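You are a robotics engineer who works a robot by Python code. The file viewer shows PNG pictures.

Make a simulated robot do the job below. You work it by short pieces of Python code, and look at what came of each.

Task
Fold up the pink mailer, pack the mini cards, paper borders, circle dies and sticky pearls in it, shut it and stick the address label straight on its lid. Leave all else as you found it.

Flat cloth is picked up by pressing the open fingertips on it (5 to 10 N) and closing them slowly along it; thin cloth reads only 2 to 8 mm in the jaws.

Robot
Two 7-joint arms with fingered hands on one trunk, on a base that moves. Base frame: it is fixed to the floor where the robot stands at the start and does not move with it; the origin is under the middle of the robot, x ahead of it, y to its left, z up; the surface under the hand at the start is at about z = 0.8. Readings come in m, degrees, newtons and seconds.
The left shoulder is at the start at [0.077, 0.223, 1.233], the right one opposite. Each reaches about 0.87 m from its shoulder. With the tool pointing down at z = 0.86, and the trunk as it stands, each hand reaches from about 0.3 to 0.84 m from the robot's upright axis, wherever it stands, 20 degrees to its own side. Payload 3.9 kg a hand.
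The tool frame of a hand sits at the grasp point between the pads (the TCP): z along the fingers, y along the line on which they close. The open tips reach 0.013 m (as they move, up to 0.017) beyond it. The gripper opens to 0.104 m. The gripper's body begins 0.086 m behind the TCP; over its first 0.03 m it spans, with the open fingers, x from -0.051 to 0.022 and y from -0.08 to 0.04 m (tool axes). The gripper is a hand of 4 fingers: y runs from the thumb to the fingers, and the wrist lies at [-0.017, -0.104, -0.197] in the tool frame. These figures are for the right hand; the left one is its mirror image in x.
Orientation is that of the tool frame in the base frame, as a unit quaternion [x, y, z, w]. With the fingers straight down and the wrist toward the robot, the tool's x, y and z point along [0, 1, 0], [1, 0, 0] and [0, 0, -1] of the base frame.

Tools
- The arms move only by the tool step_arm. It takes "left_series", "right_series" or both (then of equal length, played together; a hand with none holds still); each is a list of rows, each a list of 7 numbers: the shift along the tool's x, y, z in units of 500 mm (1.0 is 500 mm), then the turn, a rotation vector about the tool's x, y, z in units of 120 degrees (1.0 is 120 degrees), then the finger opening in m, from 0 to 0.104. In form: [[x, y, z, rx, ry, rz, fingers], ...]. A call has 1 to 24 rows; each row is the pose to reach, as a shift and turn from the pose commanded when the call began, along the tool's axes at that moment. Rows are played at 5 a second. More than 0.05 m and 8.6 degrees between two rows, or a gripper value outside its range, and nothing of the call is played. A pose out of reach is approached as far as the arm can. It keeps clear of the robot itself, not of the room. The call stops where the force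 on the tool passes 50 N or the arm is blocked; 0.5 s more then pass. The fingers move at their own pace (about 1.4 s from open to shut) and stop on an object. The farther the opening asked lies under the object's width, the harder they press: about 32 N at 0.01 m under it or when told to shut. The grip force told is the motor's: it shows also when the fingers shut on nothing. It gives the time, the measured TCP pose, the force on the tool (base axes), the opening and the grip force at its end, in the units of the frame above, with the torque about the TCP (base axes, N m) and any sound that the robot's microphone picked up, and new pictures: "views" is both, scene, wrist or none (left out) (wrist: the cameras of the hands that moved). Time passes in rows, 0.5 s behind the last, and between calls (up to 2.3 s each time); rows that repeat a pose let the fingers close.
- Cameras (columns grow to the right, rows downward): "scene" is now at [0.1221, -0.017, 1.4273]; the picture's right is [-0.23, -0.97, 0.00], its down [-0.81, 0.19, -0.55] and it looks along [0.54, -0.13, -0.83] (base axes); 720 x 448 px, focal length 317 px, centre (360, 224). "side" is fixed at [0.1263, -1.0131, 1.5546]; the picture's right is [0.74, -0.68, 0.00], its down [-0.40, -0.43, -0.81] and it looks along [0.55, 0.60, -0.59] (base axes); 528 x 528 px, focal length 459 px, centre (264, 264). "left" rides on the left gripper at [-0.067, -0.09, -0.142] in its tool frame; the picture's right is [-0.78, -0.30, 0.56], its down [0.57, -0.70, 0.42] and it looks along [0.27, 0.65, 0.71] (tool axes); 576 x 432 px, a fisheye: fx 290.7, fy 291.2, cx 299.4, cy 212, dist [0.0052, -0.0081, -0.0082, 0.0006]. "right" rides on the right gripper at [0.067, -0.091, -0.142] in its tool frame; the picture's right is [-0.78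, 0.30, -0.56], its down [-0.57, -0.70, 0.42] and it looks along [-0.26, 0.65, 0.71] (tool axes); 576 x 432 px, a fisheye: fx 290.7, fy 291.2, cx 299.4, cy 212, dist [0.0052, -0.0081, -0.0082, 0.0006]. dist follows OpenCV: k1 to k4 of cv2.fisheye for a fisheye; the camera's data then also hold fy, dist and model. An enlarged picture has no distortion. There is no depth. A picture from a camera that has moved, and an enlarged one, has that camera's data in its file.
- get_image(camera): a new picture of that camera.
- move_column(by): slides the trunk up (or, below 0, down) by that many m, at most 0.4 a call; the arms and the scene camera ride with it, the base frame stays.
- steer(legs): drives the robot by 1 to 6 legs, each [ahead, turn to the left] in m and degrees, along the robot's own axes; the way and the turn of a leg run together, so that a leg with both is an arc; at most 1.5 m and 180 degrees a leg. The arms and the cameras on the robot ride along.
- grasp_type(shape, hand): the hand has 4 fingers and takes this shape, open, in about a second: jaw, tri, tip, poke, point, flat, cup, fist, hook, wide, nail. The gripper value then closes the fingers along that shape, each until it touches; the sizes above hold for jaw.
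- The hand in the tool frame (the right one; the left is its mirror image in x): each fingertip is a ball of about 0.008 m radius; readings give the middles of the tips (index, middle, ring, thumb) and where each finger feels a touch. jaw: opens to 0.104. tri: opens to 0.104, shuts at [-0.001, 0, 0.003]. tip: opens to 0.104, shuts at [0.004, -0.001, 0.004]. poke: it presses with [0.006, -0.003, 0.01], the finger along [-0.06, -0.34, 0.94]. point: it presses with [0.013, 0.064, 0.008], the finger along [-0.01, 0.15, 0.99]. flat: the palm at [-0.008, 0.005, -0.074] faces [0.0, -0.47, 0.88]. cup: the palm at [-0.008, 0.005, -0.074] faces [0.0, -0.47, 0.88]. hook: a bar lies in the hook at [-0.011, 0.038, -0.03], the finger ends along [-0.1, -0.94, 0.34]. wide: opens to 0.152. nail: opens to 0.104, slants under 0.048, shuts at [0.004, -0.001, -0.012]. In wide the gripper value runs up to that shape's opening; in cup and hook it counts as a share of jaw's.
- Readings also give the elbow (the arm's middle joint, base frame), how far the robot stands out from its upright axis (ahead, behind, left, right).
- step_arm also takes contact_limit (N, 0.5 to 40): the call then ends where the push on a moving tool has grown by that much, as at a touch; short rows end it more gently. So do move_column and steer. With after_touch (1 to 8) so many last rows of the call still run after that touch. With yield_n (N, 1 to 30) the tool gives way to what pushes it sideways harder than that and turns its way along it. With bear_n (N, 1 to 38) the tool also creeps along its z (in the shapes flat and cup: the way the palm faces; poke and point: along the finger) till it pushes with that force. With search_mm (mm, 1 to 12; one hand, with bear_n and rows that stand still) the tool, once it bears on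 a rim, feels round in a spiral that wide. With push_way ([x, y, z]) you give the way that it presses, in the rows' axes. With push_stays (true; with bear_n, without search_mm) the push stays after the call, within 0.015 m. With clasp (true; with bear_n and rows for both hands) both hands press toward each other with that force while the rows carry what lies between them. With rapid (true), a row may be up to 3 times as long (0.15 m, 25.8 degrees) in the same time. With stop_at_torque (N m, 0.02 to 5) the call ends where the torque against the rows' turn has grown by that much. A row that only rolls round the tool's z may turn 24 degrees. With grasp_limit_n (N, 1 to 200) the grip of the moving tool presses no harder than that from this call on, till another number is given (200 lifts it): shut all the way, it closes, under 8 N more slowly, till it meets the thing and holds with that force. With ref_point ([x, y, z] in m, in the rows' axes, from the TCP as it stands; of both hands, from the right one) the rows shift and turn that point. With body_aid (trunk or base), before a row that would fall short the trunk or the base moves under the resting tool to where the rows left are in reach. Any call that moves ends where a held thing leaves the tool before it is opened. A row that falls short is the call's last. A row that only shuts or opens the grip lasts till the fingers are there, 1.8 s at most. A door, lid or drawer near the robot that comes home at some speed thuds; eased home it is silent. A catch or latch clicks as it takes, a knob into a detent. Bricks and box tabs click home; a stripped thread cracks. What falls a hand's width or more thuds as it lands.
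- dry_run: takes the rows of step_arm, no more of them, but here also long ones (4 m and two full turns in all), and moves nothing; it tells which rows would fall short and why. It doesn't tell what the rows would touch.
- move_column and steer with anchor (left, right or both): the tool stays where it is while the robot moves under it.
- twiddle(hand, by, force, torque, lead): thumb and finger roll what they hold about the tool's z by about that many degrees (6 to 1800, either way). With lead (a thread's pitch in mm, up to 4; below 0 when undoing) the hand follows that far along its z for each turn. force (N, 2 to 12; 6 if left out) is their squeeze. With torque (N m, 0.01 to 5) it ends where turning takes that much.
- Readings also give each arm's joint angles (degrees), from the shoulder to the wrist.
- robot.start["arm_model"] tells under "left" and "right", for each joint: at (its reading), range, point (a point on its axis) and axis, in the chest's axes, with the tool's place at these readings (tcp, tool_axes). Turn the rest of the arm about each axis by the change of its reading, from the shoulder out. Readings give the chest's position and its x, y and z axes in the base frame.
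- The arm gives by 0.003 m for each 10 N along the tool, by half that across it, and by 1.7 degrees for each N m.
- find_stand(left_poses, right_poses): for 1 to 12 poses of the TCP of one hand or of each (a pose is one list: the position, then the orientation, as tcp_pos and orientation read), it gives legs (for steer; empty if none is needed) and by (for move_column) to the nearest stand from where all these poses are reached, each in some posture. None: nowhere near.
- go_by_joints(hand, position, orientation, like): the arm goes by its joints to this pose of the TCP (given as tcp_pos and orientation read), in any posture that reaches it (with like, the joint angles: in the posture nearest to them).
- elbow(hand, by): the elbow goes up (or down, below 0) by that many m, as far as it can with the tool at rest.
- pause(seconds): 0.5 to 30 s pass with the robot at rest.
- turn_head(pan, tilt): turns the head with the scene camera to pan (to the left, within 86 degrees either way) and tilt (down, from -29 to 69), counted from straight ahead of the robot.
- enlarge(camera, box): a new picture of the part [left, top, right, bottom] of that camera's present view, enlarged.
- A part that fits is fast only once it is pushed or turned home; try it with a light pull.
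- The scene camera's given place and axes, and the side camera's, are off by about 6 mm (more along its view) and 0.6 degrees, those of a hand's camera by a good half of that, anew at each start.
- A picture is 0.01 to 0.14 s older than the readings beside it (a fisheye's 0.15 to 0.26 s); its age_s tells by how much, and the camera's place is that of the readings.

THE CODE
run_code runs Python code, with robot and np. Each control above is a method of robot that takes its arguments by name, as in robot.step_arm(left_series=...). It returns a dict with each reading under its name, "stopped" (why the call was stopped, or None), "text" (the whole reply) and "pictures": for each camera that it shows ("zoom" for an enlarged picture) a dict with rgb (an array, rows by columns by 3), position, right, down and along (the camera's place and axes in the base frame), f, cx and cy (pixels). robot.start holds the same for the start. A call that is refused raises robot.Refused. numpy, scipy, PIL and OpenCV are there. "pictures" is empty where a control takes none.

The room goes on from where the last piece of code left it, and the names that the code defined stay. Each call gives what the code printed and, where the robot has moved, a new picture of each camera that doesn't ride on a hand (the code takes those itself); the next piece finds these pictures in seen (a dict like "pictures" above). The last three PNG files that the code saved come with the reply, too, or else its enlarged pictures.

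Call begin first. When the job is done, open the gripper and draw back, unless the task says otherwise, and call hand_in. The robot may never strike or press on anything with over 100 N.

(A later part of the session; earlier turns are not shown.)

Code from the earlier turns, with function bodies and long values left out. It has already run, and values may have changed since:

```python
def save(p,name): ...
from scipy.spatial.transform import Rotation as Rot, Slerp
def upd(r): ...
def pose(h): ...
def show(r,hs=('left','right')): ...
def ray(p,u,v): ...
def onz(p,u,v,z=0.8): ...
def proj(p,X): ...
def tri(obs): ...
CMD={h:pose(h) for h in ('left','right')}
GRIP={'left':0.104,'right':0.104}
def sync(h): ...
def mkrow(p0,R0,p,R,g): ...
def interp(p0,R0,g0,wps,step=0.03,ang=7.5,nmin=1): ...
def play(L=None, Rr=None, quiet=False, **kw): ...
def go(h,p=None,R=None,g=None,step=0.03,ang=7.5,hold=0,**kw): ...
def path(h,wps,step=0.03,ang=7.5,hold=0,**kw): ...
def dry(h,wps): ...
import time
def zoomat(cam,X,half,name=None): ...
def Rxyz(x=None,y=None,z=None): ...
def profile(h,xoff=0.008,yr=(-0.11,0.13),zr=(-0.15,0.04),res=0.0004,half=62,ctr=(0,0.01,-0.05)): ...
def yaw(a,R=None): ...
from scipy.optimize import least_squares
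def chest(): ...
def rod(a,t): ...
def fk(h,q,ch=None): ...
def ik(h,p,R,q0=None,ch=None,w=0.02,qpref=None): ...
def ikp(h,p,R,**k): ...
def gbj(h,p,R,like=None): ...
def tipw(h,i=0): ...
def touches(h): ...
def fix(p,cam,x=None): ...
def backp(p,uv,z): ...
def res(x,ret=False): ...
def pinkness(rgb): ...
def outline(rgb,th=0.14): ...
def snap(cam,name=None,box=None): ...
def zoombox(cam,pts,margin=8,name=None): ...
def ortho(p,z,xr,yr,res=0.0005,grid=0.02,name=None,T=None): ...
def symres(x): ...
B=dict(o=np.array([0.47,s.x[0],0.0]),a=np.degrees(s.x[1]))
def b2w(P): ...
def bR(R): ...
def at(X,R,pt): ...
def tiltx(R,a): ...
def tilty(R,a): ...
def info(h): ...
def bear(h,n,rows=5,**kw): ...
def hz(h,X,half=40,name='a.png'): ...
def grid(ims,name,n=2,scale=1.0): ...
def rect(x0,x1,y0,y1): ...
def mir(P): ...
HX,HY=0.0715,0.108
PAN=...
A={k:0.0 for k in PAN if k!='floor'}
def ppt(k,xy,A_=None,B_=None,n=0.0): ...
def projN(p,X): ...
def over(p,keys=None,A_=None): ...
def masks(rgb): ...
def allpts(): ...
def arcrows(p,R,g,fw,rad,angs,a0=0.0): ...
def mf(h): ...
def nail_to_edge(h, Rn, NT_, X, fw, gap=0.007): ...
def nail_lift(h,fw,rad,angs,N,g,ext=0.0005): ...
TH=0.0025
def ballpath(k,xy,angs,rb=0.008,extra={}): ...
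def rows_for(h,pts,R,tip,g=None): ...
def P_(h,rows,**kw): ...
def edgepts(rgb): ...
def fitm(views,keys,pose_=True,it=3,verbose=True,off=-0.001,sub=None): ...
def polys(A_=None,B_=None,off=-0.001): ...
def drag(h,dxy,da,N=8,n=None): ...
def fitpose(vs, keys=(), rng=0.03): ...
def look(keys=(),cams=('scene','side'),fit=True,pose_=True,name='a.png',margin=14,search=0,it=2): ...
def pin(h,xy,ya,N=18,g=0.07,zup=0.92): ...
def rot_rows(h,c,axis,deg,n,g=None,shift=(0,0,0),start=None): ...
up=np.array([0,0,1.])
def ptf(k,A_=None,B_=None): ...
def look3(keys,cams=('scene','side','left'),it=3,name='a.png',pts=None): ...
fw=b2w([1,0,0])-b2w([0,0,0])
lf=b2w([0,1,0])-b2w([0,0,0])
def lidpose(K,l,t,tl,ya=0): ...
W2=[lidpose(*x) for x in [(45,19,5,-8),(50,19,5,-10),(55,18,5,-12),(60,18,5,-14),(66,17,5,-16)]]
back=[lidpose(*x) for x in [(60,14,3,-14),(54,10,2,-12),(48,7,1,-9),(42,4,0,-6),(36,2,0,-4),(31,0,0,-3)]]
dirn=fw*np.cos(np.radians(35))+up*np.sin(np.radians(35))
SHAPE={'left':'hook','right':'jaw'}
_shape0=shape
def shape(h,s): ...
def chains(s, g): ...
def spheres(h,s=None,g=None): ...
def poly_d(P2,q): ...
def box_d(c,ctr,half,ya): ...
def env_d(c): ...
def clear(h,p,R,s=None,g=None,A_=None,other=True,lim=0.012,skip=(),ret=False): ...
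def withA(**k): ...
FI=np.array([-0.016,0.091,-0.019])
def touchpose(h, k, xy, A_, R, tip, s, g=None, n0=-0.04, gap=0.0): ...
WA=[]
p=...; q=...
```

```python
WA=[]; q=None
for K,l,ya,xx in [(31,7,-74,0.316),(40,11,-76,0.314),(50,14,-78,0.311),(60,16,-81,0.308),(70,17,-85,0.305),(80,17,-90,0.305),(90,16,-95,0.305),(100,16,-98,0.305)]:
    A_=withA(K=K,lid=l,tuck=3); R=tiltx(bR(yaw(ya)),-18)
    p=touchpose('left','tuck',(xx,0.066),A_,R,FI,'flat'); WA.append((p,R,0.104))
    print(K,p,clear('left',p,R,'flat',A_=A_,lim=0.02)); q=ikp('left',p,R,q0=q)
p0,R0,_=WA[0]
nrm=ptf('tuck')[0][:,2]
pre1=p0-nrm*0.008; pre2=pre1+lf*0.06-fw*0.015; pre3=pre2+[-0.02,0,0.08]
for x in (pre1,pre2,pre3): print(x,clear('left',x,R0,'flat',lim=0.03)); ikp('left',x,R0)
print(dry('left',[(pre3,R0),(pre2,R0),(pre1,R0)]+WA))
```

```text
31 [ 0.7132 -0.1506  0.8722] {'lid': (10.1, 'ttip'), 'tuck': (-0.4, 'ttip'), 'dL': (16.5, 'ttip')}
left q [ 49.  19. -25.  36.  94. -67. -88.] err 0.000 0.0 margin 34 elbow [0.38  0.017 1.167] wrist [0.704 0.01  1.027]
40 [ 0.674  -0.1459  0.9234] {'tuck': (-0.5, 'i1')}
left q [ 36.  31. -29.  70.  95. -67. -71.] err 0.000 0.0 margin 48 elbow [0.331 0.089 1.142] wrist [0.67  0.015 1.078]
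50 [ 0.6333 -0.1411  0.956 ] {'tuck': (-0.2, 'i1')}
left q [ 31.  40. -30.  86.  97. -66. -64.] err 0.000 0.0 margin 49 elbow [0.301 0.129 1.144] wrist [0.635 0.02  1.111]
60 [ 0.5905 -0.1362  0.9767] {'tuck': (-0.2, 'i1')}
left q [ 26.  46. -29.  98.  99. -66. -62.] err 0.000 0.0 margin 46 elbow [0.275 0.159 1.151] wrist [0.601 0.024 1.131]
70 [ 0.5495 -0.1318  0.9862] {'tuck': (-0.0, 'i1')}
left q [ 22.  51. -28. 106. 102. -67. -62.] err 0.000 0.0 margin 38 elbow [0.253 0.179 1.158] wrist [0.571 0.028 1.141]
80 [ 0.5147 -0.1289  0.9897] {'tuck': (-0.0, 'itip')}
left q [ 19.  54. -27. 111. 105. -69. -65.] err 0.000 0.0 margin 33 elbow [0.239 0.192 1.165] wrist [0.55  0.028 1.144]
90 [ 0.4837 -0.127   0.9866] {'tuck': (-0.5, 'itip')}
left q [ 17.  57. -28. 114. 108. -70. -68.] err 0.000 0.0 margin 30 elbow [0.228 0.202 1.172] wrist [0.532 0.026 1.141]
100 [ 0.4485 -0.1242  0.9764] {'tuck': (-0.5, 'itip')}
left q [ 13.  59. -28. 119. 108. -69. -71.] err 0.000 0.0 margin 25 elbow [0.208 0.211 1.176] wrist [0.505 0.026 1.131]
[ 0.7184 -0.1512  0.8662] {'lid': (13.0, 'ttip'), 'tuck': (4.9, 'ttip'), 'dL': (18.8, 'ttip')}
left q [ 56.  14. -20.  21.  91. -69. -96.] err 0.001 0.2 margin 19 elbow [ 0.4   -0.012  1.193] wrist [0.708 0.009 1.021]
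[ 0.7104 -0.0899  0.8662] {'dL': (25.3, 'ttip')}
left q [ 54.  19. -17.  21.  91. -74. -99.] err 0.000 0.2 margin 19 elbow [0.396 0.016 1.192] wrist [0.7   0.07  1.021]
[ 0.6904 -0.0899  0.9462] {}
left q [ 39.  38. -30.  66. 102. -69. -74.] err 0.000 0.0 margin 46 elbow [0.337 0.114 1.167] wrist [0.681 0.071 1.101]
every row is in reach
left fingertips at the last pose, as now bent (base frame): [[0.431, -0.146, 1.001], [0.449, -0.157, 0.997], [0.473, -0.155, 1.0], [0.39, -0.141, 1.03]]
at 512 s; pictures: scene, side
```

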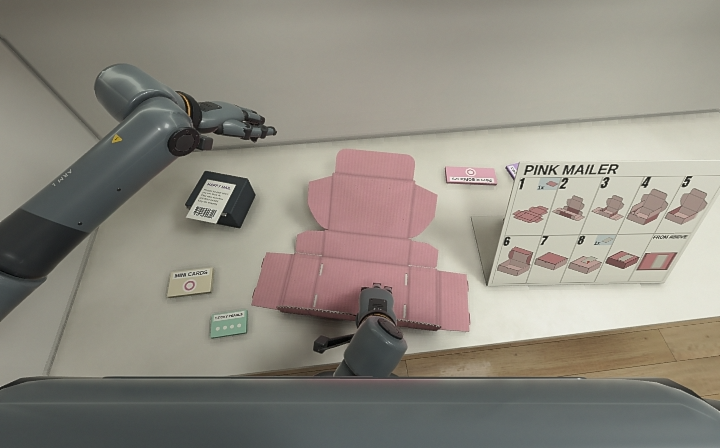

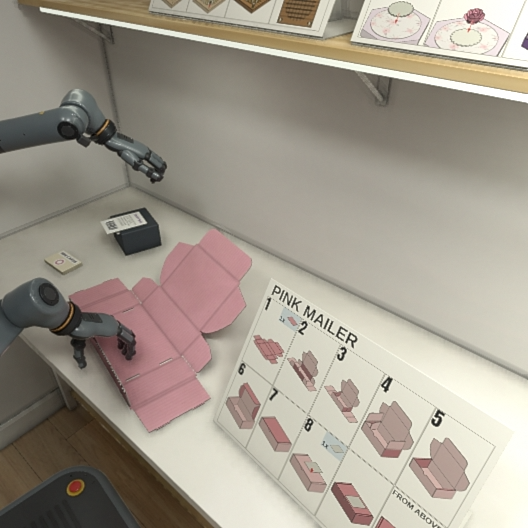

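```python
shape('left','flat')
go('left',pre3+[0,0,0.03],R0,quiet=True); go('left',pre2,R0,step=0.015,quiet=True); r=go('left',p0-nrm*0.003,R0,step=0.008,contact_limit=3); info('left')
r=path('left',WA[:5],step=0.012); info('left')
A.update(K=70,lid=16,tuck=3)
vs=look3(['K','lid','tuck'],cams=('scene','side'))
```

```text
left flat 0.0956 [[-0.0161, 0.0933, -0.0229], [0.0113, 0.1009, -0.015], [0.0388, 0.0919, -0.0188], [-0.0426, 0.0543, -0.0465]]
t 520.3 stopped: None
  left p [0.7149, -0.1499, 0.8715] q [0.985, 0.077, 0.014, 0.156] F [0.7, 1.4, 1.0] open 0.0 grip 0.1
left tcp [ 0.7149 -0.1499  0.8715] F [0.7, 1.4, 1.0] mean None open 0.0 touch [None, None, None, [-0.05, 0.0627, -0.0471]]
   tips w [[0.7115, -0.2333, 0.9206], [0.7402, -0.2412, 0.9227], [0.766, -0.2275, 0.9243], [0.679, -0.1948, 0.9327]] q [49.1, 17.3, -21.5, 34.5, 90.1, -68.8, -89.4]
t 524.8 stopped: None
  left p [0.5493, -0.1305, 0.9846] q [0.988, -0.018, 0.0, 0.154] F [1.3, 0.3, -0.1] open 0.0 grip 0.1
left tcp [ 0.5493 -0.1305  0.9846] F [1.3, 0.3, -0.1] mean None open 0.0 touch [[-0.0233, 0.0763, -0.0403], None, None, None]
   tips w [[0.529, -0.2137, 1.0374], [0.5566, -0.2252, 1.0354], [0.5846, -0.2167, 1.037], [0.5054, -0.168, 1.0455]] q [16.2, 39.2, -17.5, 106.0, 91.8, -77.9, -61.1]
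fit med 1.29 mm o [ 0.4122 -0.2646] a -7.0 {'K': 73.1, 'lid': 14.8, 'tuck': 1.7}
fit med 1.29 mm o [ 0.4122 -0.2646] a -7.0 {'K': 73.1, 'lid': 14.8, 'tuck': 1.7}
at 525 s; pictures: scene, side, a.png
```

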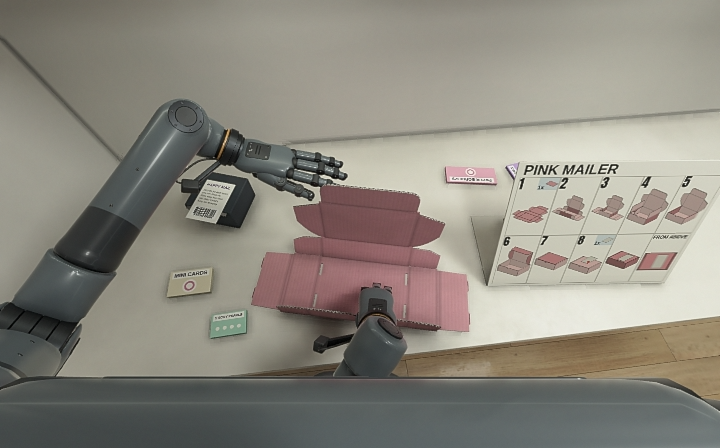

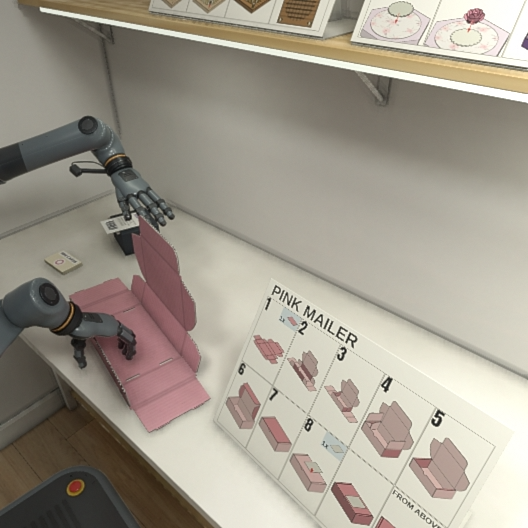

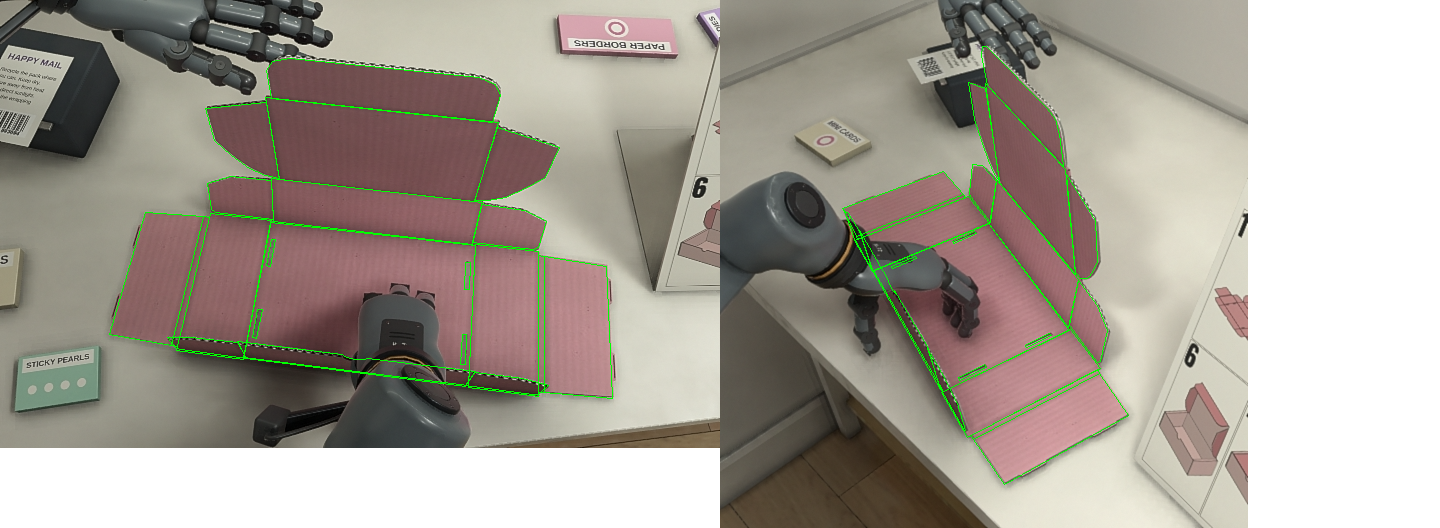

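```python
def tuckpose(K,l,ya,xx=0.298,yy=0.062,gap=0.0):
    A_=withA(K=K,lid=l,tuck=2); R=tiltx(bR(yaw(ya)),-18)
    return (touchpose('left','tuck',(xx,yy),A_,R,FI,'flat',gap=gap),R,0.104)
r=path('left',[tuckpose(80,14,-90,0.302),tuckpose(90,14,-95),tuckpose(100,14,-98)],step=0.012,hold=2); info('left')
A.update(K=102,lid=14)
vs=look3(['K','lid','tuck'],cams=('scene','side'),name='b.png')
r=path('left',[tuckpose(90,12,-95),tuckpose(80,10,-92),tuckpose(70,8,-90),tuckpose(60,6,-90)],step=0.02,hold=1); info('left')
A.update(K=70,lid=8)
vs=look3(['K','lid','tuck'],cams=('scene','side'))
```

```text
t 527.5 stopped: None
  left p [0.4593, -0.1294, 0.972] q [0.979, -0.133, -0.017, 0.153] F [0.0, -0.1, 0.6] open 0.0 grip 0.1
left tcp [ 0.4593 -0.1294  0.972 ] F [0.0, -0.1, 0.6] mean [0.31, -0.29, 0.71] open 0.0 touch [[-0.0221, 0.0944, -0.0204], None, None, None]
   tips w [[0.4211, -0.2061, 1.0222], [0.4444, -0.2232, 1.0228], [0.4736, -0.2214, 1.0245], [0.4078, -0.1557, 1.0329]] q [7.3, 43.3, -17.8, 116.5, 96.2, -83.7, -68.4]
fit med 0.71 mm o [ 0.4121 -0.2649] a -6.8 {'K': 97.6, 'lid': 18.0, 'tuck': -2.6}
fit med 0.71 mm o [ 0.4121 -0.2649] a -6.8 {'K': 97.6, 'lid': 18.0, 'tuck': -2.6}
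t 530.5 stopped: None
  left p [0.6268, -0.1476, 0.9541] q [0.986, -0.064, -0.005, 0.155] F [0.9, -0.2, 0.4] open 0.0959 grip 0.0
left tcp [ 0.6268 -0.1476  0.9541] F [0.9, -0.2, 0.4] mean None open 0.0959 touch None
   tips w [[0.599, -0.2273, 1.0069], [0.6251, -0.2424, 1.0051], [0.6537, -0.2366, 1.0069], [0.5794, -0.1807, 1.0149]] q [33.4, 30.4, -22.8, 77.7, 92.8, -82.4, -74.7]
fit med 1.22 mm o [ 0.4118 -0.2644] a -6.9 {'K': 62.5, 'lid': 5.0, 'tuck': 1.7}
fit med 1.22 mm o [ 0.4118 -0.2644] a -6.9 {'K': 62.5, 'lid': 5.0, 'tuck': 1.7}
at 530 s; pictures: scene, side, b.png, a.png
```

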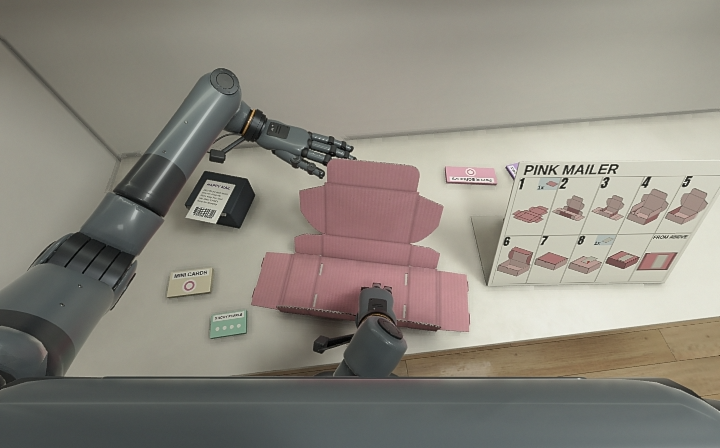

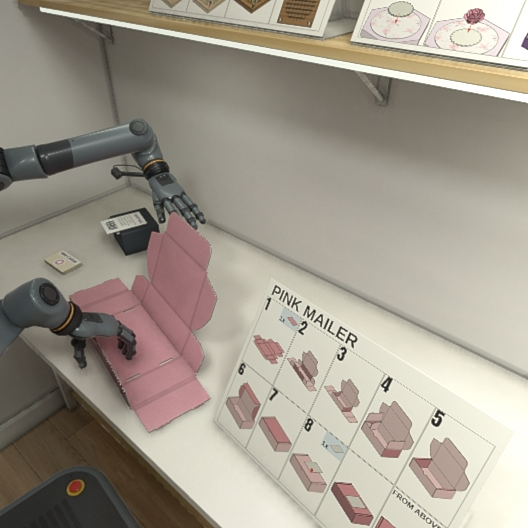

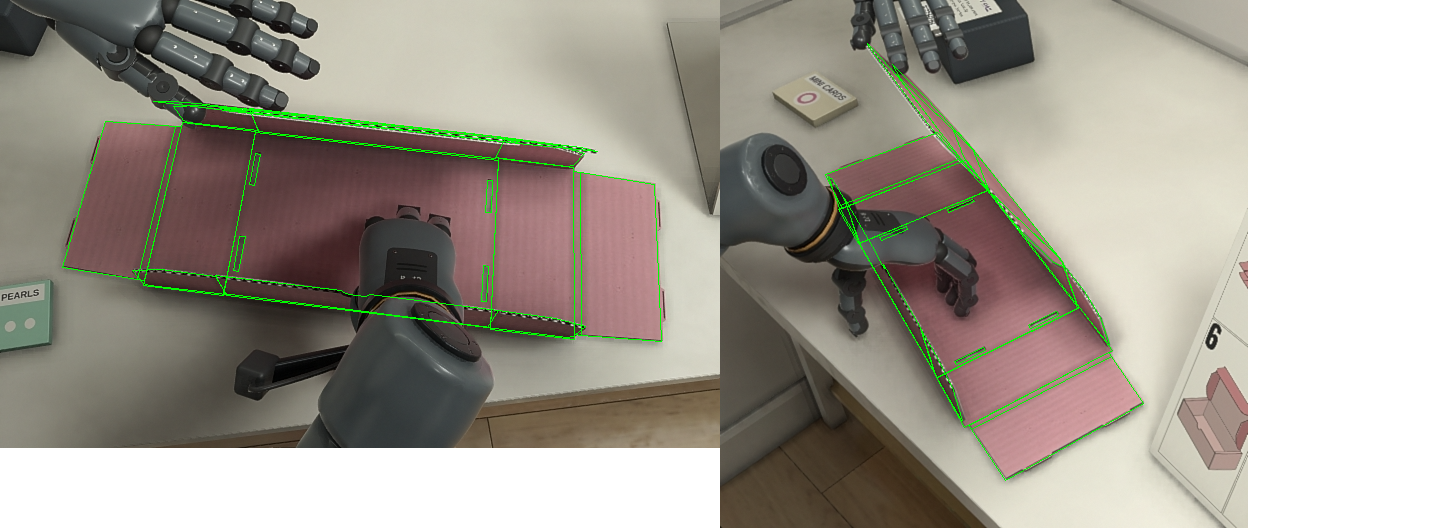

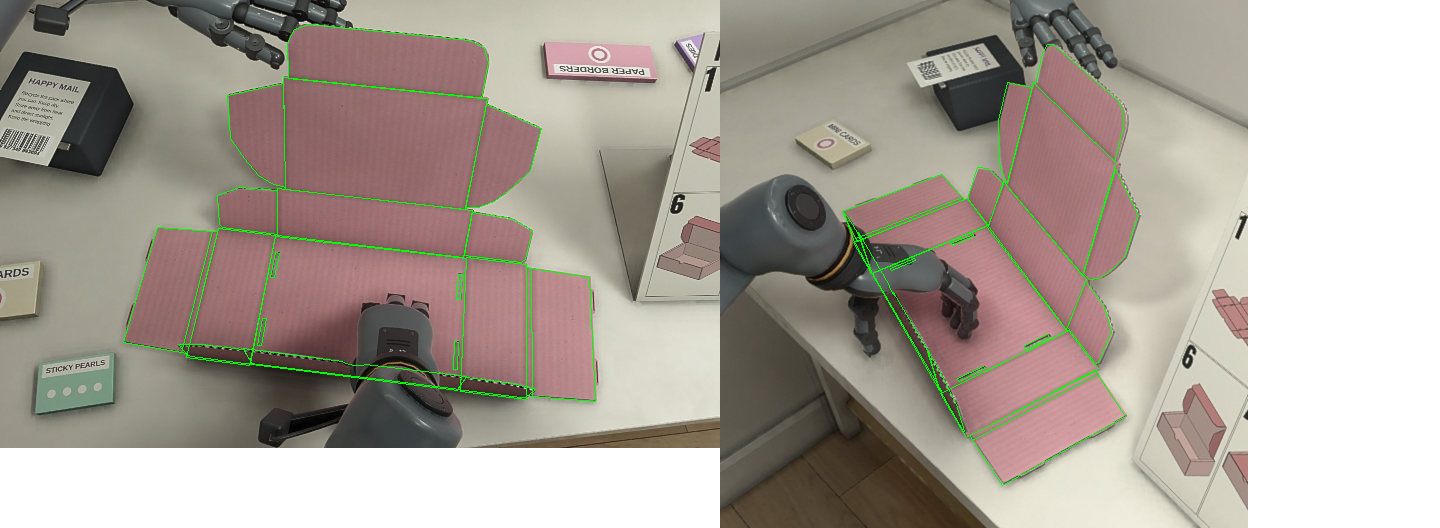

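```python
PT={'left':np.array([-0.0129,0.0634,-0.0003]),'right':np.array([0.0129,0.0634,-0.0003])}
def reach_ok(h,p,R):
    c,C=chest(); sh=c+C@np.array([0.075,0.223 if h=='left' else -0.223,0]); w=p+R.apply([0.017 if h=='left' else -0.017,-0.104,-0.197]); return np.linalg.norm(w-sh)
res=[]
for ya in (-95,-105,-115,-125):
  for tl in (-50,-40,-30,-20,-10):
    for ro in (-30,-15,0,15,30):
        R=tilty(tiltx(bR(yaw(ya)),tl),ro); m=1e9; worst=None; rr=0
        for K in (60,90,122):
            A_=withA(K=K,lid=5); p=at(ppt('K',(0.126,0.088),A_,n=-0.0105),R,PT['left'])
            c=clear('left',p,R,'point',A_=A_,lim=0.05,other=False); k0=c.pop('K'); c.pop('floor',None)
            if k0[0]<-1.0: c['K']=k0
            for k,v in c.items():
                if v[1]=='itip' and k in('lid','eKL','dL'): continue
                if v[0]<m: m=v[0]; worst=(K,k,v[1])
            rr=max(rr,reach_ok('left',p,R))
        res.append((m,ya,tl,ro,worst,round(rr,3)))
for x in sorted(res,key=lambda x:-x[0])[:14]: print(x)
```

```text
(1.2, -115, -30, -30, (60, 'lid', 'i2'), np.float64(0.754))
(1.2, -125, -30, -30, (60, 'lid', 'i2'), np.float64(0.772))
(0.9, -105, -30, -30, (60, 'lid', 'i2'), np.float64(0.733))
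(0.4, -115, -40, -30, (60, 'table', 'r2'), np.float64(0.779))
(0.4, -125, -40, -30, (60, 'table', 'r2'), np.float64(0.797))
(0.3, -125, -40, -15, (60, 'lid', 'i2'), np.float64(0.765))
(0.2, -115, -20, -30, (60, 'lid', 'i2'), np.float64(0.728))
(0.1, -105, -20, -30, (60, 'lid', 'i2'), np.float64(0.707))
(-0.0, -125, -20, -30, (60, 'lid', 'i2'), np.float64(0.746))
(-0.2, -95, -20, -30, (60, 'lid', 'i2'), np.float64(0.684))
(-0.6, -95, -10, -30, (60, 'lid', 'i2'), np.float64(0.661))
(-0.7, -105, -10, -30, (60, 'lid', 'i2'), np.float64(0.683))
(-1.0, -115, -10, -30, (60, 'lid', 'i2'), np.float64(0.703))
(-1.5, -125, -10, -30, (60, 'lid', 'i2'), np.float64(0.719))
at 530 s; pictures: none, as the robot has not moved
```

```python
res=[]
for xx in (0.16,0.18,0.20):
 for ya in (-70,-80,-90,-100):
  for tl in (-40,-25,-10,5):
    for ro in (-45,-30,-15,0,15):
        m=1e9; worst=None; rr=0
        for K,l,dy in ((61,5,0),(90,9,-5),(122,10,-10)):
            R=tilty(tiltx(bR(yaw(ya+dy)),tl),ro)
            A_=withA(K=K,lid=l); p=at(ppt('lid',(xx,0.085),A_,n=-0.0105),R,PT['left'])
            rr=max(rr,reach_ok('left',p,R))
            if rr>0.64: m=-99; break
            c=clear('left',p,R,'point',A_=A_,lim=0.05,other=False)
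            for k,v in c.items():
                if v[1] in('itip','i2') and k in('lid','dL') and v[0]>-1.5: continue
                if v[0]<m: m=v[0]; worst=(K,k,v[1])
        res.append((round(m,1),xx,ya,tl,ro,worst,round(rr,3)))
for x in sorted(res,key=lambda x:-x[0])[:14]: print(x)
```

```text
(0.3, 0.16, -100, 5, -30, (61, 'dL', 'ttip'), np.float64(0.639))
(0.3, 0.18, -100, 5, -30, (61, 'dL', 'ttip'), np.float64(0.639))
(0.3, 0.2, -100, 5, -30, (61, 'dL', 'ttip'), np.float64(0.639))
(-3.6, 0.16, -100, -10, -15, (61, 'lid', 'i2'), np.float64(0.619))
(-3.6, 0.18, -100, -10, -15, (61, 'lid', 'i2'), np.float64(0.618))
(-3.6, 0.2, -100, -10, -15, (61, 'lid', 'i2'), np.float64(0.617))
(-3.7, 0.2, -80, -25, -30, (61, 'dL', 't2'), np.float64(0.639))
(-3.8, 0.2, -90, -25, -15, (61, 'dL', 'i0'), np.float64(0.621))
(-3.9, 0.16, -90, -25, -15, (61, 'dL', 'i0'), np.float64(0.627))
(-3.9, 0.18, -90, -25, -15, (61, 'dL', 'i0'), np.float64(0.624))
(-3.9, 0.2, -70, 5, -30, (61, 'dL', 'ttip'), np.float64(0.566))
(-5.6, 0.16, -90, 5, -30, (61, 'dL', 't2'), np.float64(0.618))
(-5.6, 0.18, -90, 5, -30, (61, 'dL', 't2'), np.float64(0.618))
(-5.6, 0.2, -70, -10, -30, (61, 'dL', 'ttip'), np.float64(0.581))
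at 530 s; pictures: none, as the robot has not moved
```

```python
print(clear('right',*CMD['right'],A_=withA(K=113,lid=17,tuck=0),other=False,skip=('floor','F'),lim=0.04))
W=[tuckpose(K,l,ya,0.296) for K,l,ya in [(64,6,-90),(75,10,-92),(88,13,-95),(100,15,-98),(108,15,-98),(113,15,-98)]]
print(clear('left',*W[-1][:2],A_=withA(K=113,lid=15,tuck=0),lim=0.03))
r=path('left',W,step=0.015,hold=1); info('left')
A.update(K=112,lid=16,tuck=0)
vs=look3(['K','lid','tuck'],cams=('scene','side'),name='b.png')
upd(robot.pause(seconds=12))
r=path('left',[tuckpose(100,13,-97),tuckpose(90,10,-95),tuckpose(80,8,-92),tuckpose(70,6,-90)],step=0.02,hold=1); info('left')
A.update(K=85,lid=8)
vs=look3(['F','K','lid','tuck'],cams=('scene','side'))
```

```text
{'lid': (26.5, 'palm'), 'tuck': (15.1, 'wrist'), 'table': (1.2, 'mtip')}
{'lid': (13.1, 'itip'), 'tuck': (-1.2, 'itip')}
t 534.9 stopped: None
  left p [0.4107, -0.1218, 0.9472] q [0.979, -0.132, -0.019, 0.155] F [1.9, -0.1, 0.5] open 0.0 grip 0.0
left tcp [ 0.4107 -0.1218  0.9472] F [1.9, -0.1, 0.5] mean None open 0.0 touch [[-0.0225, 0.0948, -0.0192], None, None, None]
   tips w [[0.3722, -0.1973, 0.9995], [0.3962, -0.2154, 0.9984], [0.4254, -0.2136, 0.9999], [0.3595, -0.148, 1.0084]] q [-2.5, 44.9, -16.9, 122.4, 94.3, -81.2, -71.5]
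fit med 0.68 mm o [ 0.4124 -0.2651] a -6.8 {'K': 112.7, 'lid': 15.1, 'tuck': -0.2}
fit med 0.68 mm o [ 0.4124 -0.2651] a -6.8 {'K': 112.7, 'lid': 15.1, 'tuck': -0.2}
t 549.8 stopped: None
  left p [0.5883, -0.142, 0.9728] q [0.986, -0.064, -0.007, 0.156] F [-0.7, -0.1, 0.9] open 0.0 grip 0.0
left tcp [ 0.5883 -0.142   0.9728] F [-0.7, -0.1, 0.9] mean None open 0.0 touch None
   tips w [[0.5609, -0.2211, 1.0205], [0.5867, -0.2367, 1.024], [0.6154, -0.2309, 1.0256], [0.5411, -0.175, 1.0339]] q [26.3, 34.5, -21.0, 91.1, 93.3, -82.3, -69.0]
fit med 1.14 mm o [ 0.4129 -0.2643] a -6.9 {'F': 88.1, 'K': 91.9, 'lid': 4.0, 'tuck': 135.4}
fit med 1.14 mm o [ 0.4129 -0.2643] a -6.9 {'F': 88.1, 'K': 91.9, 'lid': 4.0, 'tuck': 135.4}
at 550 s; pictures: scene, side, b.png, a.png
```

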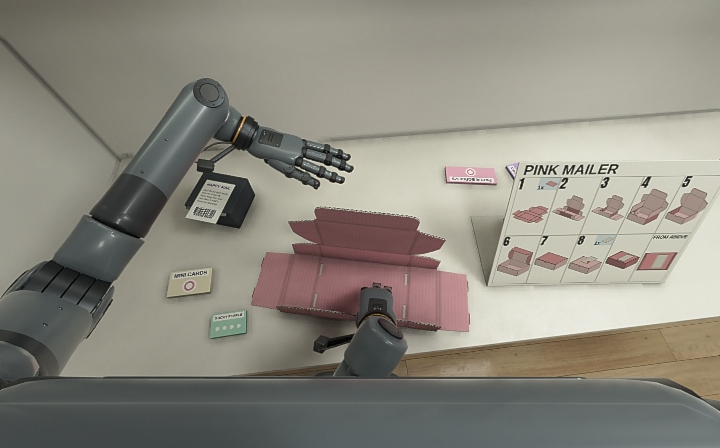

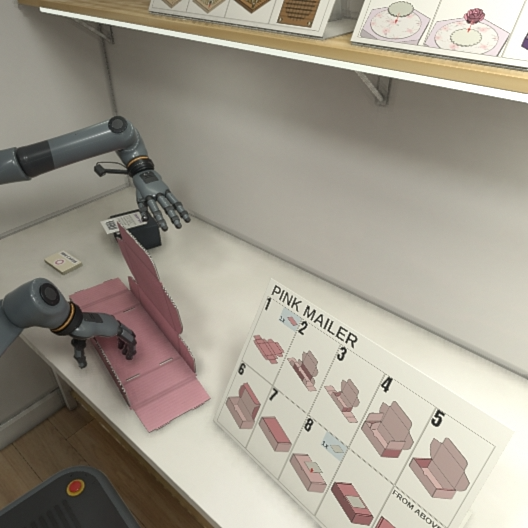

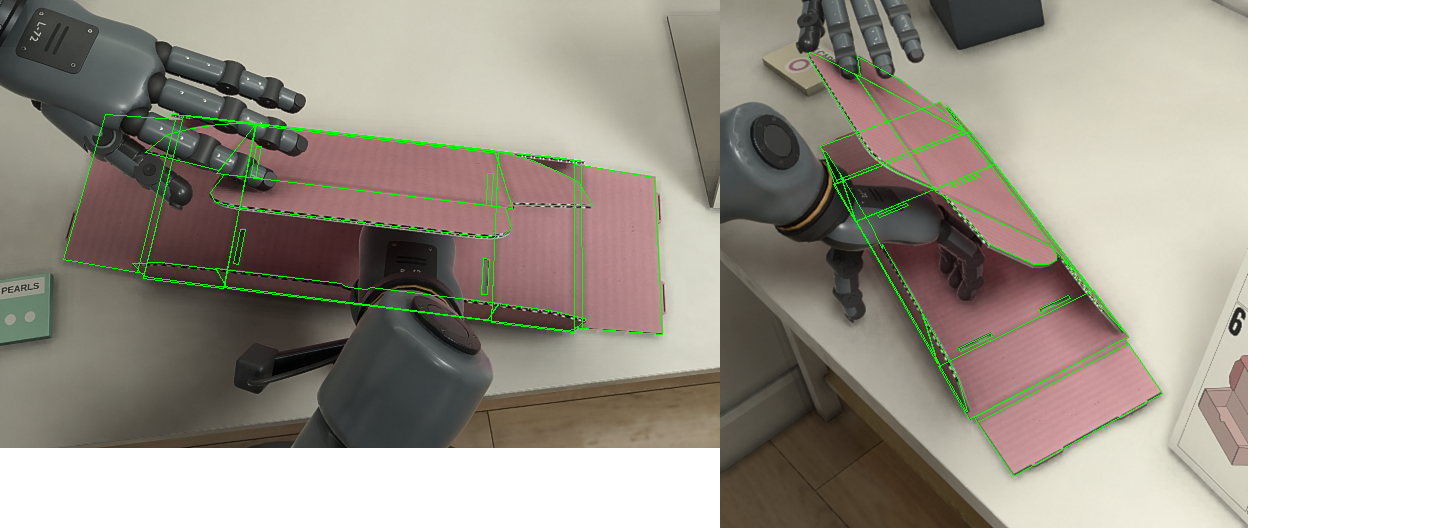

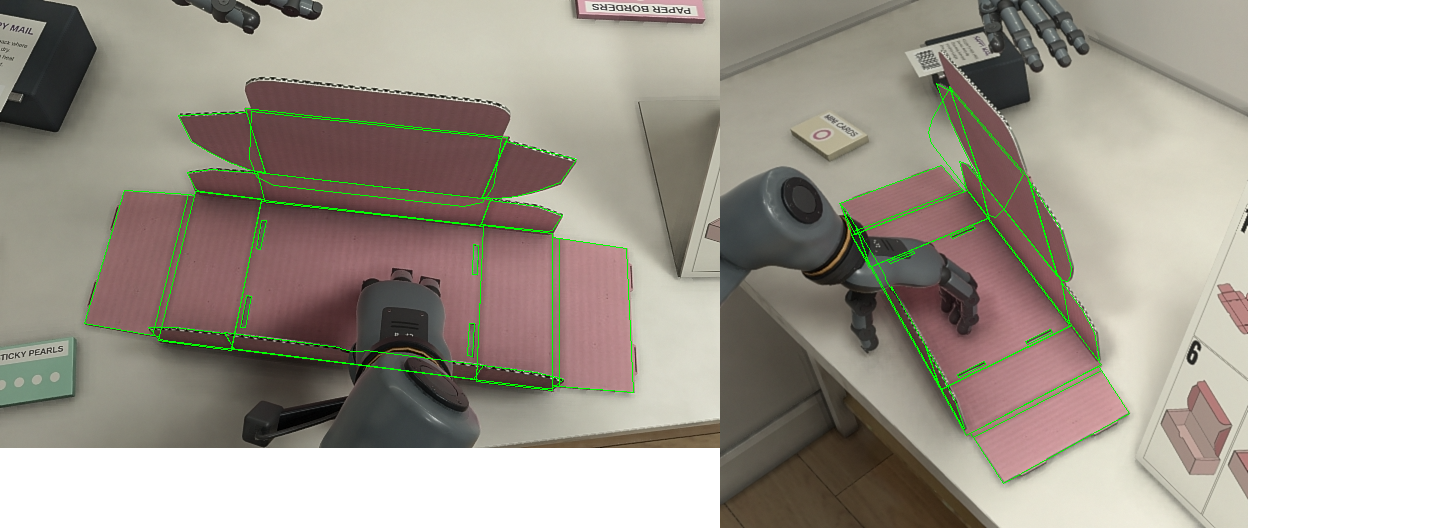

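```python
A.update(tuck=1.0)
_fitm=fitm
def fitm(views,keys,pose_=True,it=2,verbose=True,off=-0.001,lim=22):
    pts=[]
    for p in views:
        e,thin=edgepts(p['rgb']); uvs=[]
        for m in (e,thin):
            v,u=np.nonzero(m); uv=np.c_[u,v]+0.5; uvs.append(uv[::max(1,len(uv)//300)])
        pts.append(np.concatenate(uvs))
    def unp(x):
        A_=dict(A); B_=dict(B); A_.update({k:x0[3+i]+x[3+i] for i,k in enumerate(keys)})
        if pose_: B_['o']=B['o']+np.array([x[0],x[1],0])/1000; B_['a']=B['a']+x[2]
        return A_,B_
    def f(x):
        A_,B_=unp(x); PP=polys(A_,B_,off); a=np.concatenate(list(PP.values())); b=np.concatenate([np.roll(P,-1,0) for P in PP.values()]); out=[]
        for p,uv in zip(views,pts):
            ua,ub=projN(p,a),projN(p,b); e=ub-ua; t=np.clip(((uv[:,None]-ua)*e).sum(2)/((e*e).sum(1)+1e-9),0,1)
            d=np.linalg.norm(uv[:,None]-ua-t[...,None]*e,axis=2).min(1)
            out.append(d*np.linalg.norm(B['o']+[0,0,0.85]-p['position'])/p['f']*1000)
        return np.r_[np.concatenate(out),x*0.1]
    x0=np.r_[0,0,0,[A[k] for k in keys]]; x=np.zeros(len(x0))+0.01
    for fs in (5,2,1)[3-it:]: s=least_squares(f,x,loss='cauchy',f_scale=fs,max_nfev=25,bounds=(-lim,lim),x_scale=1.0); x=s.x
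    A_,B_=unp(x); A.update(A_); B.update(B_)
    if verbose: print('fit med %.2f mm'%np.median(s.fun),'o',B['o'][:2],'a %.1f'%B['a'],{k:round(float(A[k]),1) for k in keys})
go('left',[0.56,0.0,1.02],bR(yaw(-60)),quiet=True)
shape('left','point')
vs=look(['F','K','lid','tuck','dL','dR'],it=3)
def plan_push(h,k,xy,angs,tip,s,yaws,tls=(0,15,30),ros=(-15,0,15),g=None,extra=None,cap=9,pref=None,verbose=True,maxreach=0.6):
    cand=[(y,t,r) for y in yaws for t in tls for r in ros]; Rs=[tilty(tiltx(bR(yaw(y)),t),r) for y,t,r in cand]
    cost=np.zeros((len(angs),len(cand))); PP=[]; CL=[]
    for i,a in enumerate(angs):
        A_=withA(**{k:a}); 
        if extra: A_.update(extra(a))
        X=ppt(k,xy,A_,n=-0.0105); PP.append([]); CL.append([])
        for j,R in enumerate(Rs):
            p=at(X,R,tip); c=clear(h,p,R,s,g,A_=A_,lim=0.03); m=cap
            for kk,v in c.items():
                d=v[0]
                if kk==k: d=cap if d>-1.2 else d*3
                elif kk in('hand','sheet','disp','wall'): d=d-10
                m=min(m,d)
            rr=reach_ok(h,p,R)
            cost[i,j]=(cap-m)**2+(1e4*max(0,rr-maxreach))+(1e4*max(0,0.29-rr))+0.002*(cand[j][1]**2+cand[j][2]**2); PP[-1].append(p); CL[-1].append(c)
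    Dm=np.array([[np.degrees((a.inv()*b).magnitude()) for b in Rs] for a in Rs])**2*0.02
    acc=cost[0].copy(); bk=[]
    for i in range(1,len(angs)):
        T=acc[:,None]+Dm; bk.append(T.argmin(0)); acc=T.min(0)+cost[i]
    j=int(acc.argmin()); js=[j]
    for b in bk[::-1]: j=int(b[j]); js.append(j)
    js=js[::-1]; W=[]
    for i,j in enumerate(js):
        W.append((PP[i][j],Rs[j],GRIP[h] if g is None else g))
        if verbose: print(angs[i],cand[j],'reach %.2f'%reach_ok(h,PP[i][j],Rs[j]),{kk:v for kk,v in CL[i][j].items() if v[0]<15})
    return W
t0=time.time()
WF=plan_push('left','eFL',(-HX-0.04,0.155),[-12,0,20,40,60,80,100,116],PT['left'],'point',[-15,-30,-45,-60,-75,-90]); print(time.time()-t0)
WK=plan_push('left','eKL',(HX+0.04,0.157),[-12,0,20,40,60,80,100,116],PT['left'],'point',[-45,-60,-75,-90,-105])
```

```text
left point 0.0 [[-0.0116, 0.0609, 0.0015], [0.0108, -0.0074, -0.0531], [0.0292, -0.0115, -0.0565], [-0.0204, 0.0325, -0.0268]]
fit med 0.84 mm o [ 0.413  -0.2645] a -6.8 {'F': 88.0, 'K': 91.7, 'lid': 4.7, 'tuck': 1.9, 'dL': -2.2, 'dR': 0.5}
-12 (-90, 0, 15) reach 0.36 {'eFL': (0.2, 'itip')}
0 (-90, 0, 15) reach 0.37 {'eFL': (0.0, 'itip')}
20 (-90, 0, 15) reach 0.38 {'eFL': (-0.2, 'itip')}
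40 (-90, 0, 15) reach 0.39 {'eFL': (-0.4, 'itip')}
60 (-90, 0, 15) reach 0.39 {'eFL': (-0.5, 'itip')}
80 (-60, 0, -15) reach 0.41 {'eFL': (-0.9, 'i2')}
100 (-60, 0, -15) reach 0.41 {'eFL': (-0.6, 'itip')}
116 (-60, 0, -15) reach 0.41 {'eFL': (-0.5, 'itip')}
4.320417642593384
-12 (-60, 0, -15) reach 0.50 {'eKL': (0.3, 'itip')}
0 (-60, 0, -15) reach 0.50 {'eKL': (0.1, 'itip')}
20 (-60, 0, -15) reach 0.48 {'eKL': (-0.1, 'itip')}
40 (-60, 0, -15) reach 0.47 {'eKL': (-0.3, 'itip')}
60 (-60, 0, -15) reach 0.46 {'eKL': (-0.5, 'itip')}
80 (-60, 0, -15) reach 0.45 {'eKL': (-0.6, 'itip')}
100 (-60, 0, -15) reach 0.44 {'eKL': (-1.1, 'i2')}
116 (-90, 0, 15) reach 0.42 {'eKL': (-0.5, 'itip'), 'dL': (6.9, 'r1')}
at 552 s; pictures: scene, side, a.png
```

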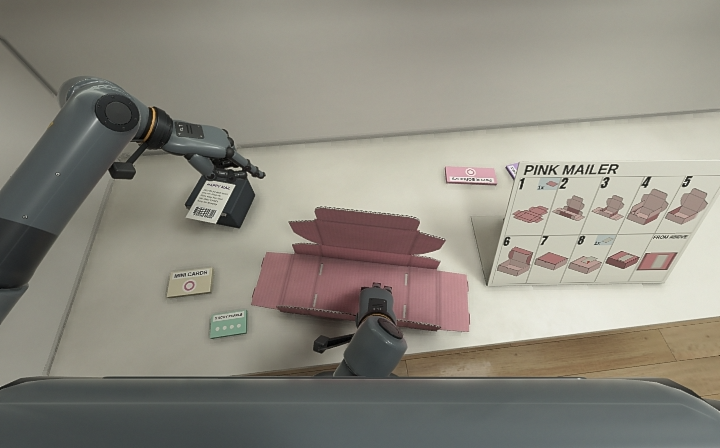

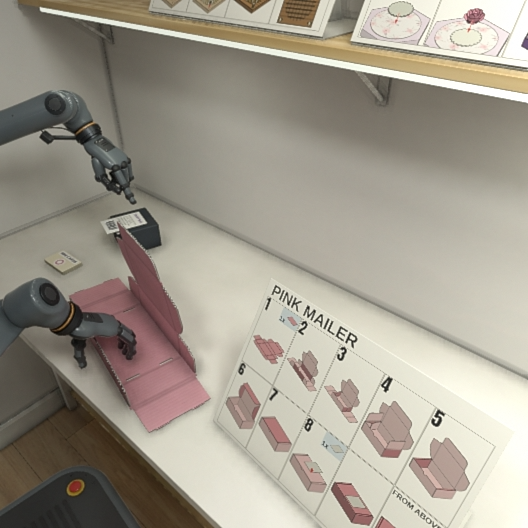

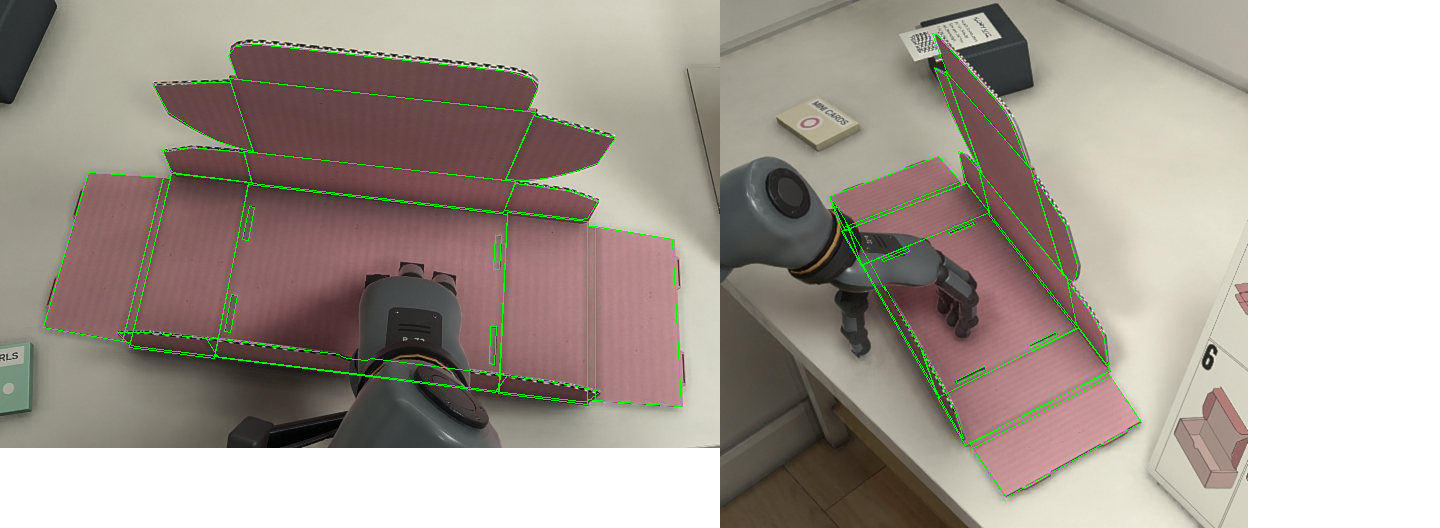

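```python
def pp(h,k,xy,A_,ori,n=-0.0105,tip=None,g=None):
    R=tilty(tiltx(bR(yaw(ori[0])),ori[1]),ori[2]); tip=PT[h] if tip is None else tip
    return (at(ppt(k,xy,A_,n=n),R,tip),R,GRIP[h] if g is None else g)
ori=(-55,-35,0)
W=[]
for K,l,n in [(92,5,0.03),(92,5,0.009),(85,1,0.008),(78,-3,0.008),(71,-6,0.008),(66,-8,0.008)]:
    A_=withA(K=K,lid=l); w=pp('left','lid',(0.255,0.075),A_,ori,n); W.append(w); print(K,w[0],clear('left',*w[:2],A_=A_,lim=0.02),round(reach_ok('left',*w[:2]),2))
pre=(W[0][0]+lf*0.12,W[0][1],W[0][2]); print(clear('left',*pre[:2],lim=0.03),reach_ok('left',*pre[:2]),CMD['left'][0],pre[0])
q=ikp('left',*pre[:2]); q=ikp('left',*W[0][:2])
```

```text
92 [ 0.4336 -0.1413  0.9453] {'dL': (14.0, 'r1')} 0.36
92 [ 0.4543 -0.1437  0.9479] {'lid': (0.7, 'itip'), 'tuck': (4.1, 'i2'), 'dL': (-3.6, 'r1')} 0.37
85 [ 0.4857 -0.1475  0.9499] {'lid': (-0.3, 'itip'), 'tuck': (6.1, 'i2'), 'dL': (-2.1, 'r1')} 0.39
78 [ 0.516  -0.1511  0.9465] {'lid': (-0.3, 'itip'), 'tuck': (9.0, 'i2'), 'dL': (-0.8, 'r1')} 0.41
71 [ 0.5433 -0.1544  0.9386] {'lid': (-0.2, 'itip'), 'tuck': (11.5, 'i2'), 'dL': (0.1, 'r1')} 0.44
66 [ 0.5617 -0.1566  0.9305] {'lid': (-0.2, 'itip'), 'tuck': (12.3, 'i2'), 'dL': (0.2, 'r1')} 0.46
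{} 0.4095289513236373 [0.56 0.   1.02] [ 0.4474 -0.0221  0.9453]
left q [-26.  31.  10. 120. 101. -65. -75.] err 0.000 0.0 margin 24 elbow [0.022 0.121 1.097] wrist [0.369 0.161 1.046]
left q [-22.  53. -18. 131.  98. -29. -66.] err 0.000 0.0 margin 13 elbow [0.056 0.196 1.152] wrist [0.355 0.041 1.046]
at 552 s; pictures: none, as the robot has not moved
```

```python
ori=(-42,-30,0)
W=[]
for K,l,n in [(92,5,0.022),(92,5,0.009),(85,1,0.008),(78,-3,0.008),(71,-6,0.008),(66,-8,0.008)]:
    A_=withA(K=K,lid=l); w=pp('left','lid',(0.255,0.075),A_,ori,n); W.append(w); print(K,clear('left',*w[:2],A_=A_,lim=0.02),round(reach_ok('left',*w[:2]),2))
pre=(W[0][0]+lf*0.11,W[0][1],W[0][2])
def checkpath(h,wps,A_=None,lim=0.006,step=0.01,s=None):
    p0,R0=CMD[h]; bad={}
    for p,R,g in interp(p0,R0,GRIP[h],wps,step,4):
        for k,v in clear(h,p,R,s,g,A_=A_,lim=lim).items():
            if k not in bad or v[0]<bad[k][0]: bad[k]=v
    return bad
print(checkpath('left',[pre,W[0]])); print(dry('left',[pre]+W))
```

```text
92 {'lid': (13.6, 'itip'), 'tuck': (16.8, 'i2')} 0.32
92 {'lid': (0.6, 'itip'), 'tuck': (4.2, 'i2'), 'dL': (9.4, 'r1')} 0.32
85 {'lid': (-0.4, 'itip'), 'tuck': (6.3, 'i2'), 'dL': (9.8, 'r1')} 0.34
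78 {'lid': (-0.4, 'itip'), 'tuck': (9.4, 'i2'), 'dL': (10.8, 'r1')} 0.36
71 {'lid': (-0.4, 'itip'), 'tuck': (11.6, 'i2'), 'dL': (11.5, 'r1')} 0.39
66 {'lid': (-0.3, 'itip'), 'tuck': (12.3, 'i2'), 'dL': (11.9, 'r1')} 0.41
{}
every row is in reach
left fingertips at the last pose, as now bent (base frame): [[0.573, -0.207, 0.964], [0.534, -0.126, 0.978], [0.545, -0.11, 0.978], [0.54, -0.182, 0.975]]
at 552 s; pictures: scene, side
```

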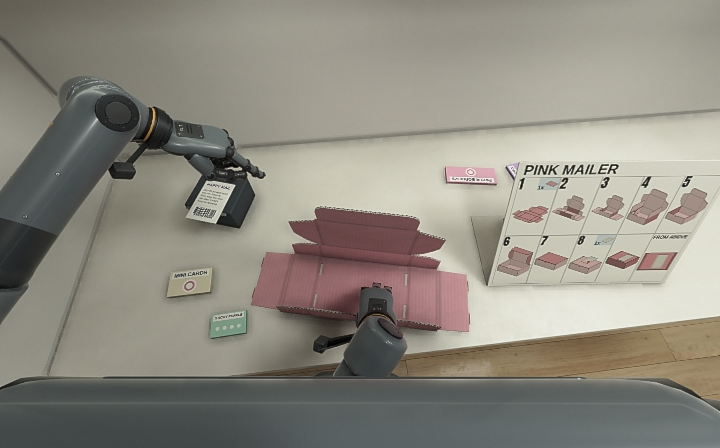

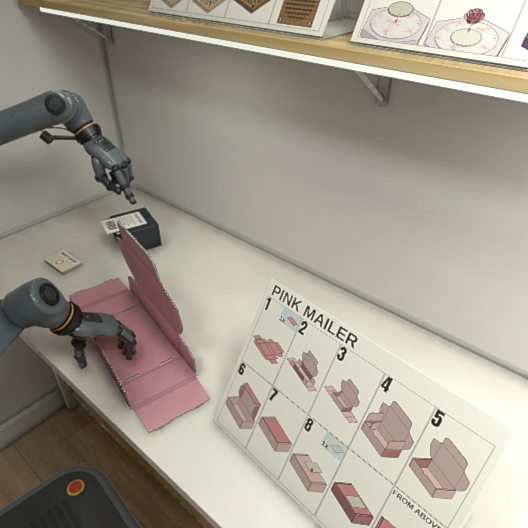

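```python
r=path('left',[pre,W[0]],step=0.025); info('left')
r=path('left',W[1:5],step=0.015,hold=2); info('left')
A.update(K=71,lid=-6); vs=look(['K','lid','tuck'],it=3,name='b.png')
upd(robot.pause(seconds=4))
r=path('left',W[3::-1],step=0.02,hold=1); info('left')
A.update(K=86,lid=2); vs=look(['K','lid','tuck'],it=3)
```

```text
t 555.3 stopped: None
  left p [0.4268, -0.1436, 0.9504] q [0.906, 0.335, 0.093, 0.241] F [-0.8, -0.4, -0.7] open 0.0 grip 0.1
left tcp [ 0.4268 -0.1436  0.9504] F [-0.8, -0.4, -0.7] mean None open 0.0 touch None
   tips w [[0.4527, -0.1911, 0.9773], [0.4131, -0.1106, 0.996], [0.4231, -0.0941, 1.0002], [0.4216, -0.1651, 0.9881]] q [-35.9, 26.1, -15.8, 138.7, 57.3, -40.9, -47.9]
t 558.0 stopped: None
  left p [0.529, -0.1547, 0.9423] q [0.906, 0.335, 0.093, 0.241] F [0.1, 0.2, 0.2] open 0.0 grip 0.0
left tcp [ 0.529  -0.1547  0.9423] F [0.1, 0.2, 0.2] mean [-0.28, -0.26, 0.35] open 0.0 touch [[-0.009, 0.0707, 0.0052], None, None, None]
   tips w [[0.5541, -0.2051, 0.976], [0.5153, -0.1217, 0.9879], [0.5253, -0.1052, 0.9921], [0.5238, -0.1762, 0.98]] q [-15.5, 22.0, -16.6, 123.7, 54.8, -44.1, -41.2]
fit med 1.09 mm o [ 0.4131 -0.2644] a -6.9 {'K': 68.3, 'lid': -0.6, 'tuck': 3.5}
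t 563.7 stopped: None
  left p [0.4267, -0.1425, 0.9496] q [0.906, 0.335, 0.094, 0.243] F [-2.1, 0.1, -0.2] open 0.096 grip 0.0
left tcp [ 0.4267 -0.1425  0.9496] F [-2.1, 0.1, -0.2] mean None open 0.096 touch None
   tips w [[0.4526, -0.1923, 0.9816], [0.4128, -0.1094, 0.9951], [0.4228, -0.0928, 0.9992], [0.4214, -0.1639, 0.9873]] q [-35.7, 26.3, -15.7, 138.6, 57.5, -40.7, -47.9]
fit med 0.99 mm o [ 0.413  -0.2643] a -6.9 {'K': 74.3, 'lid': 0.4, 'tuck': 2.0}
at 564 s; pictures: scene, side, b.png, a.png
```

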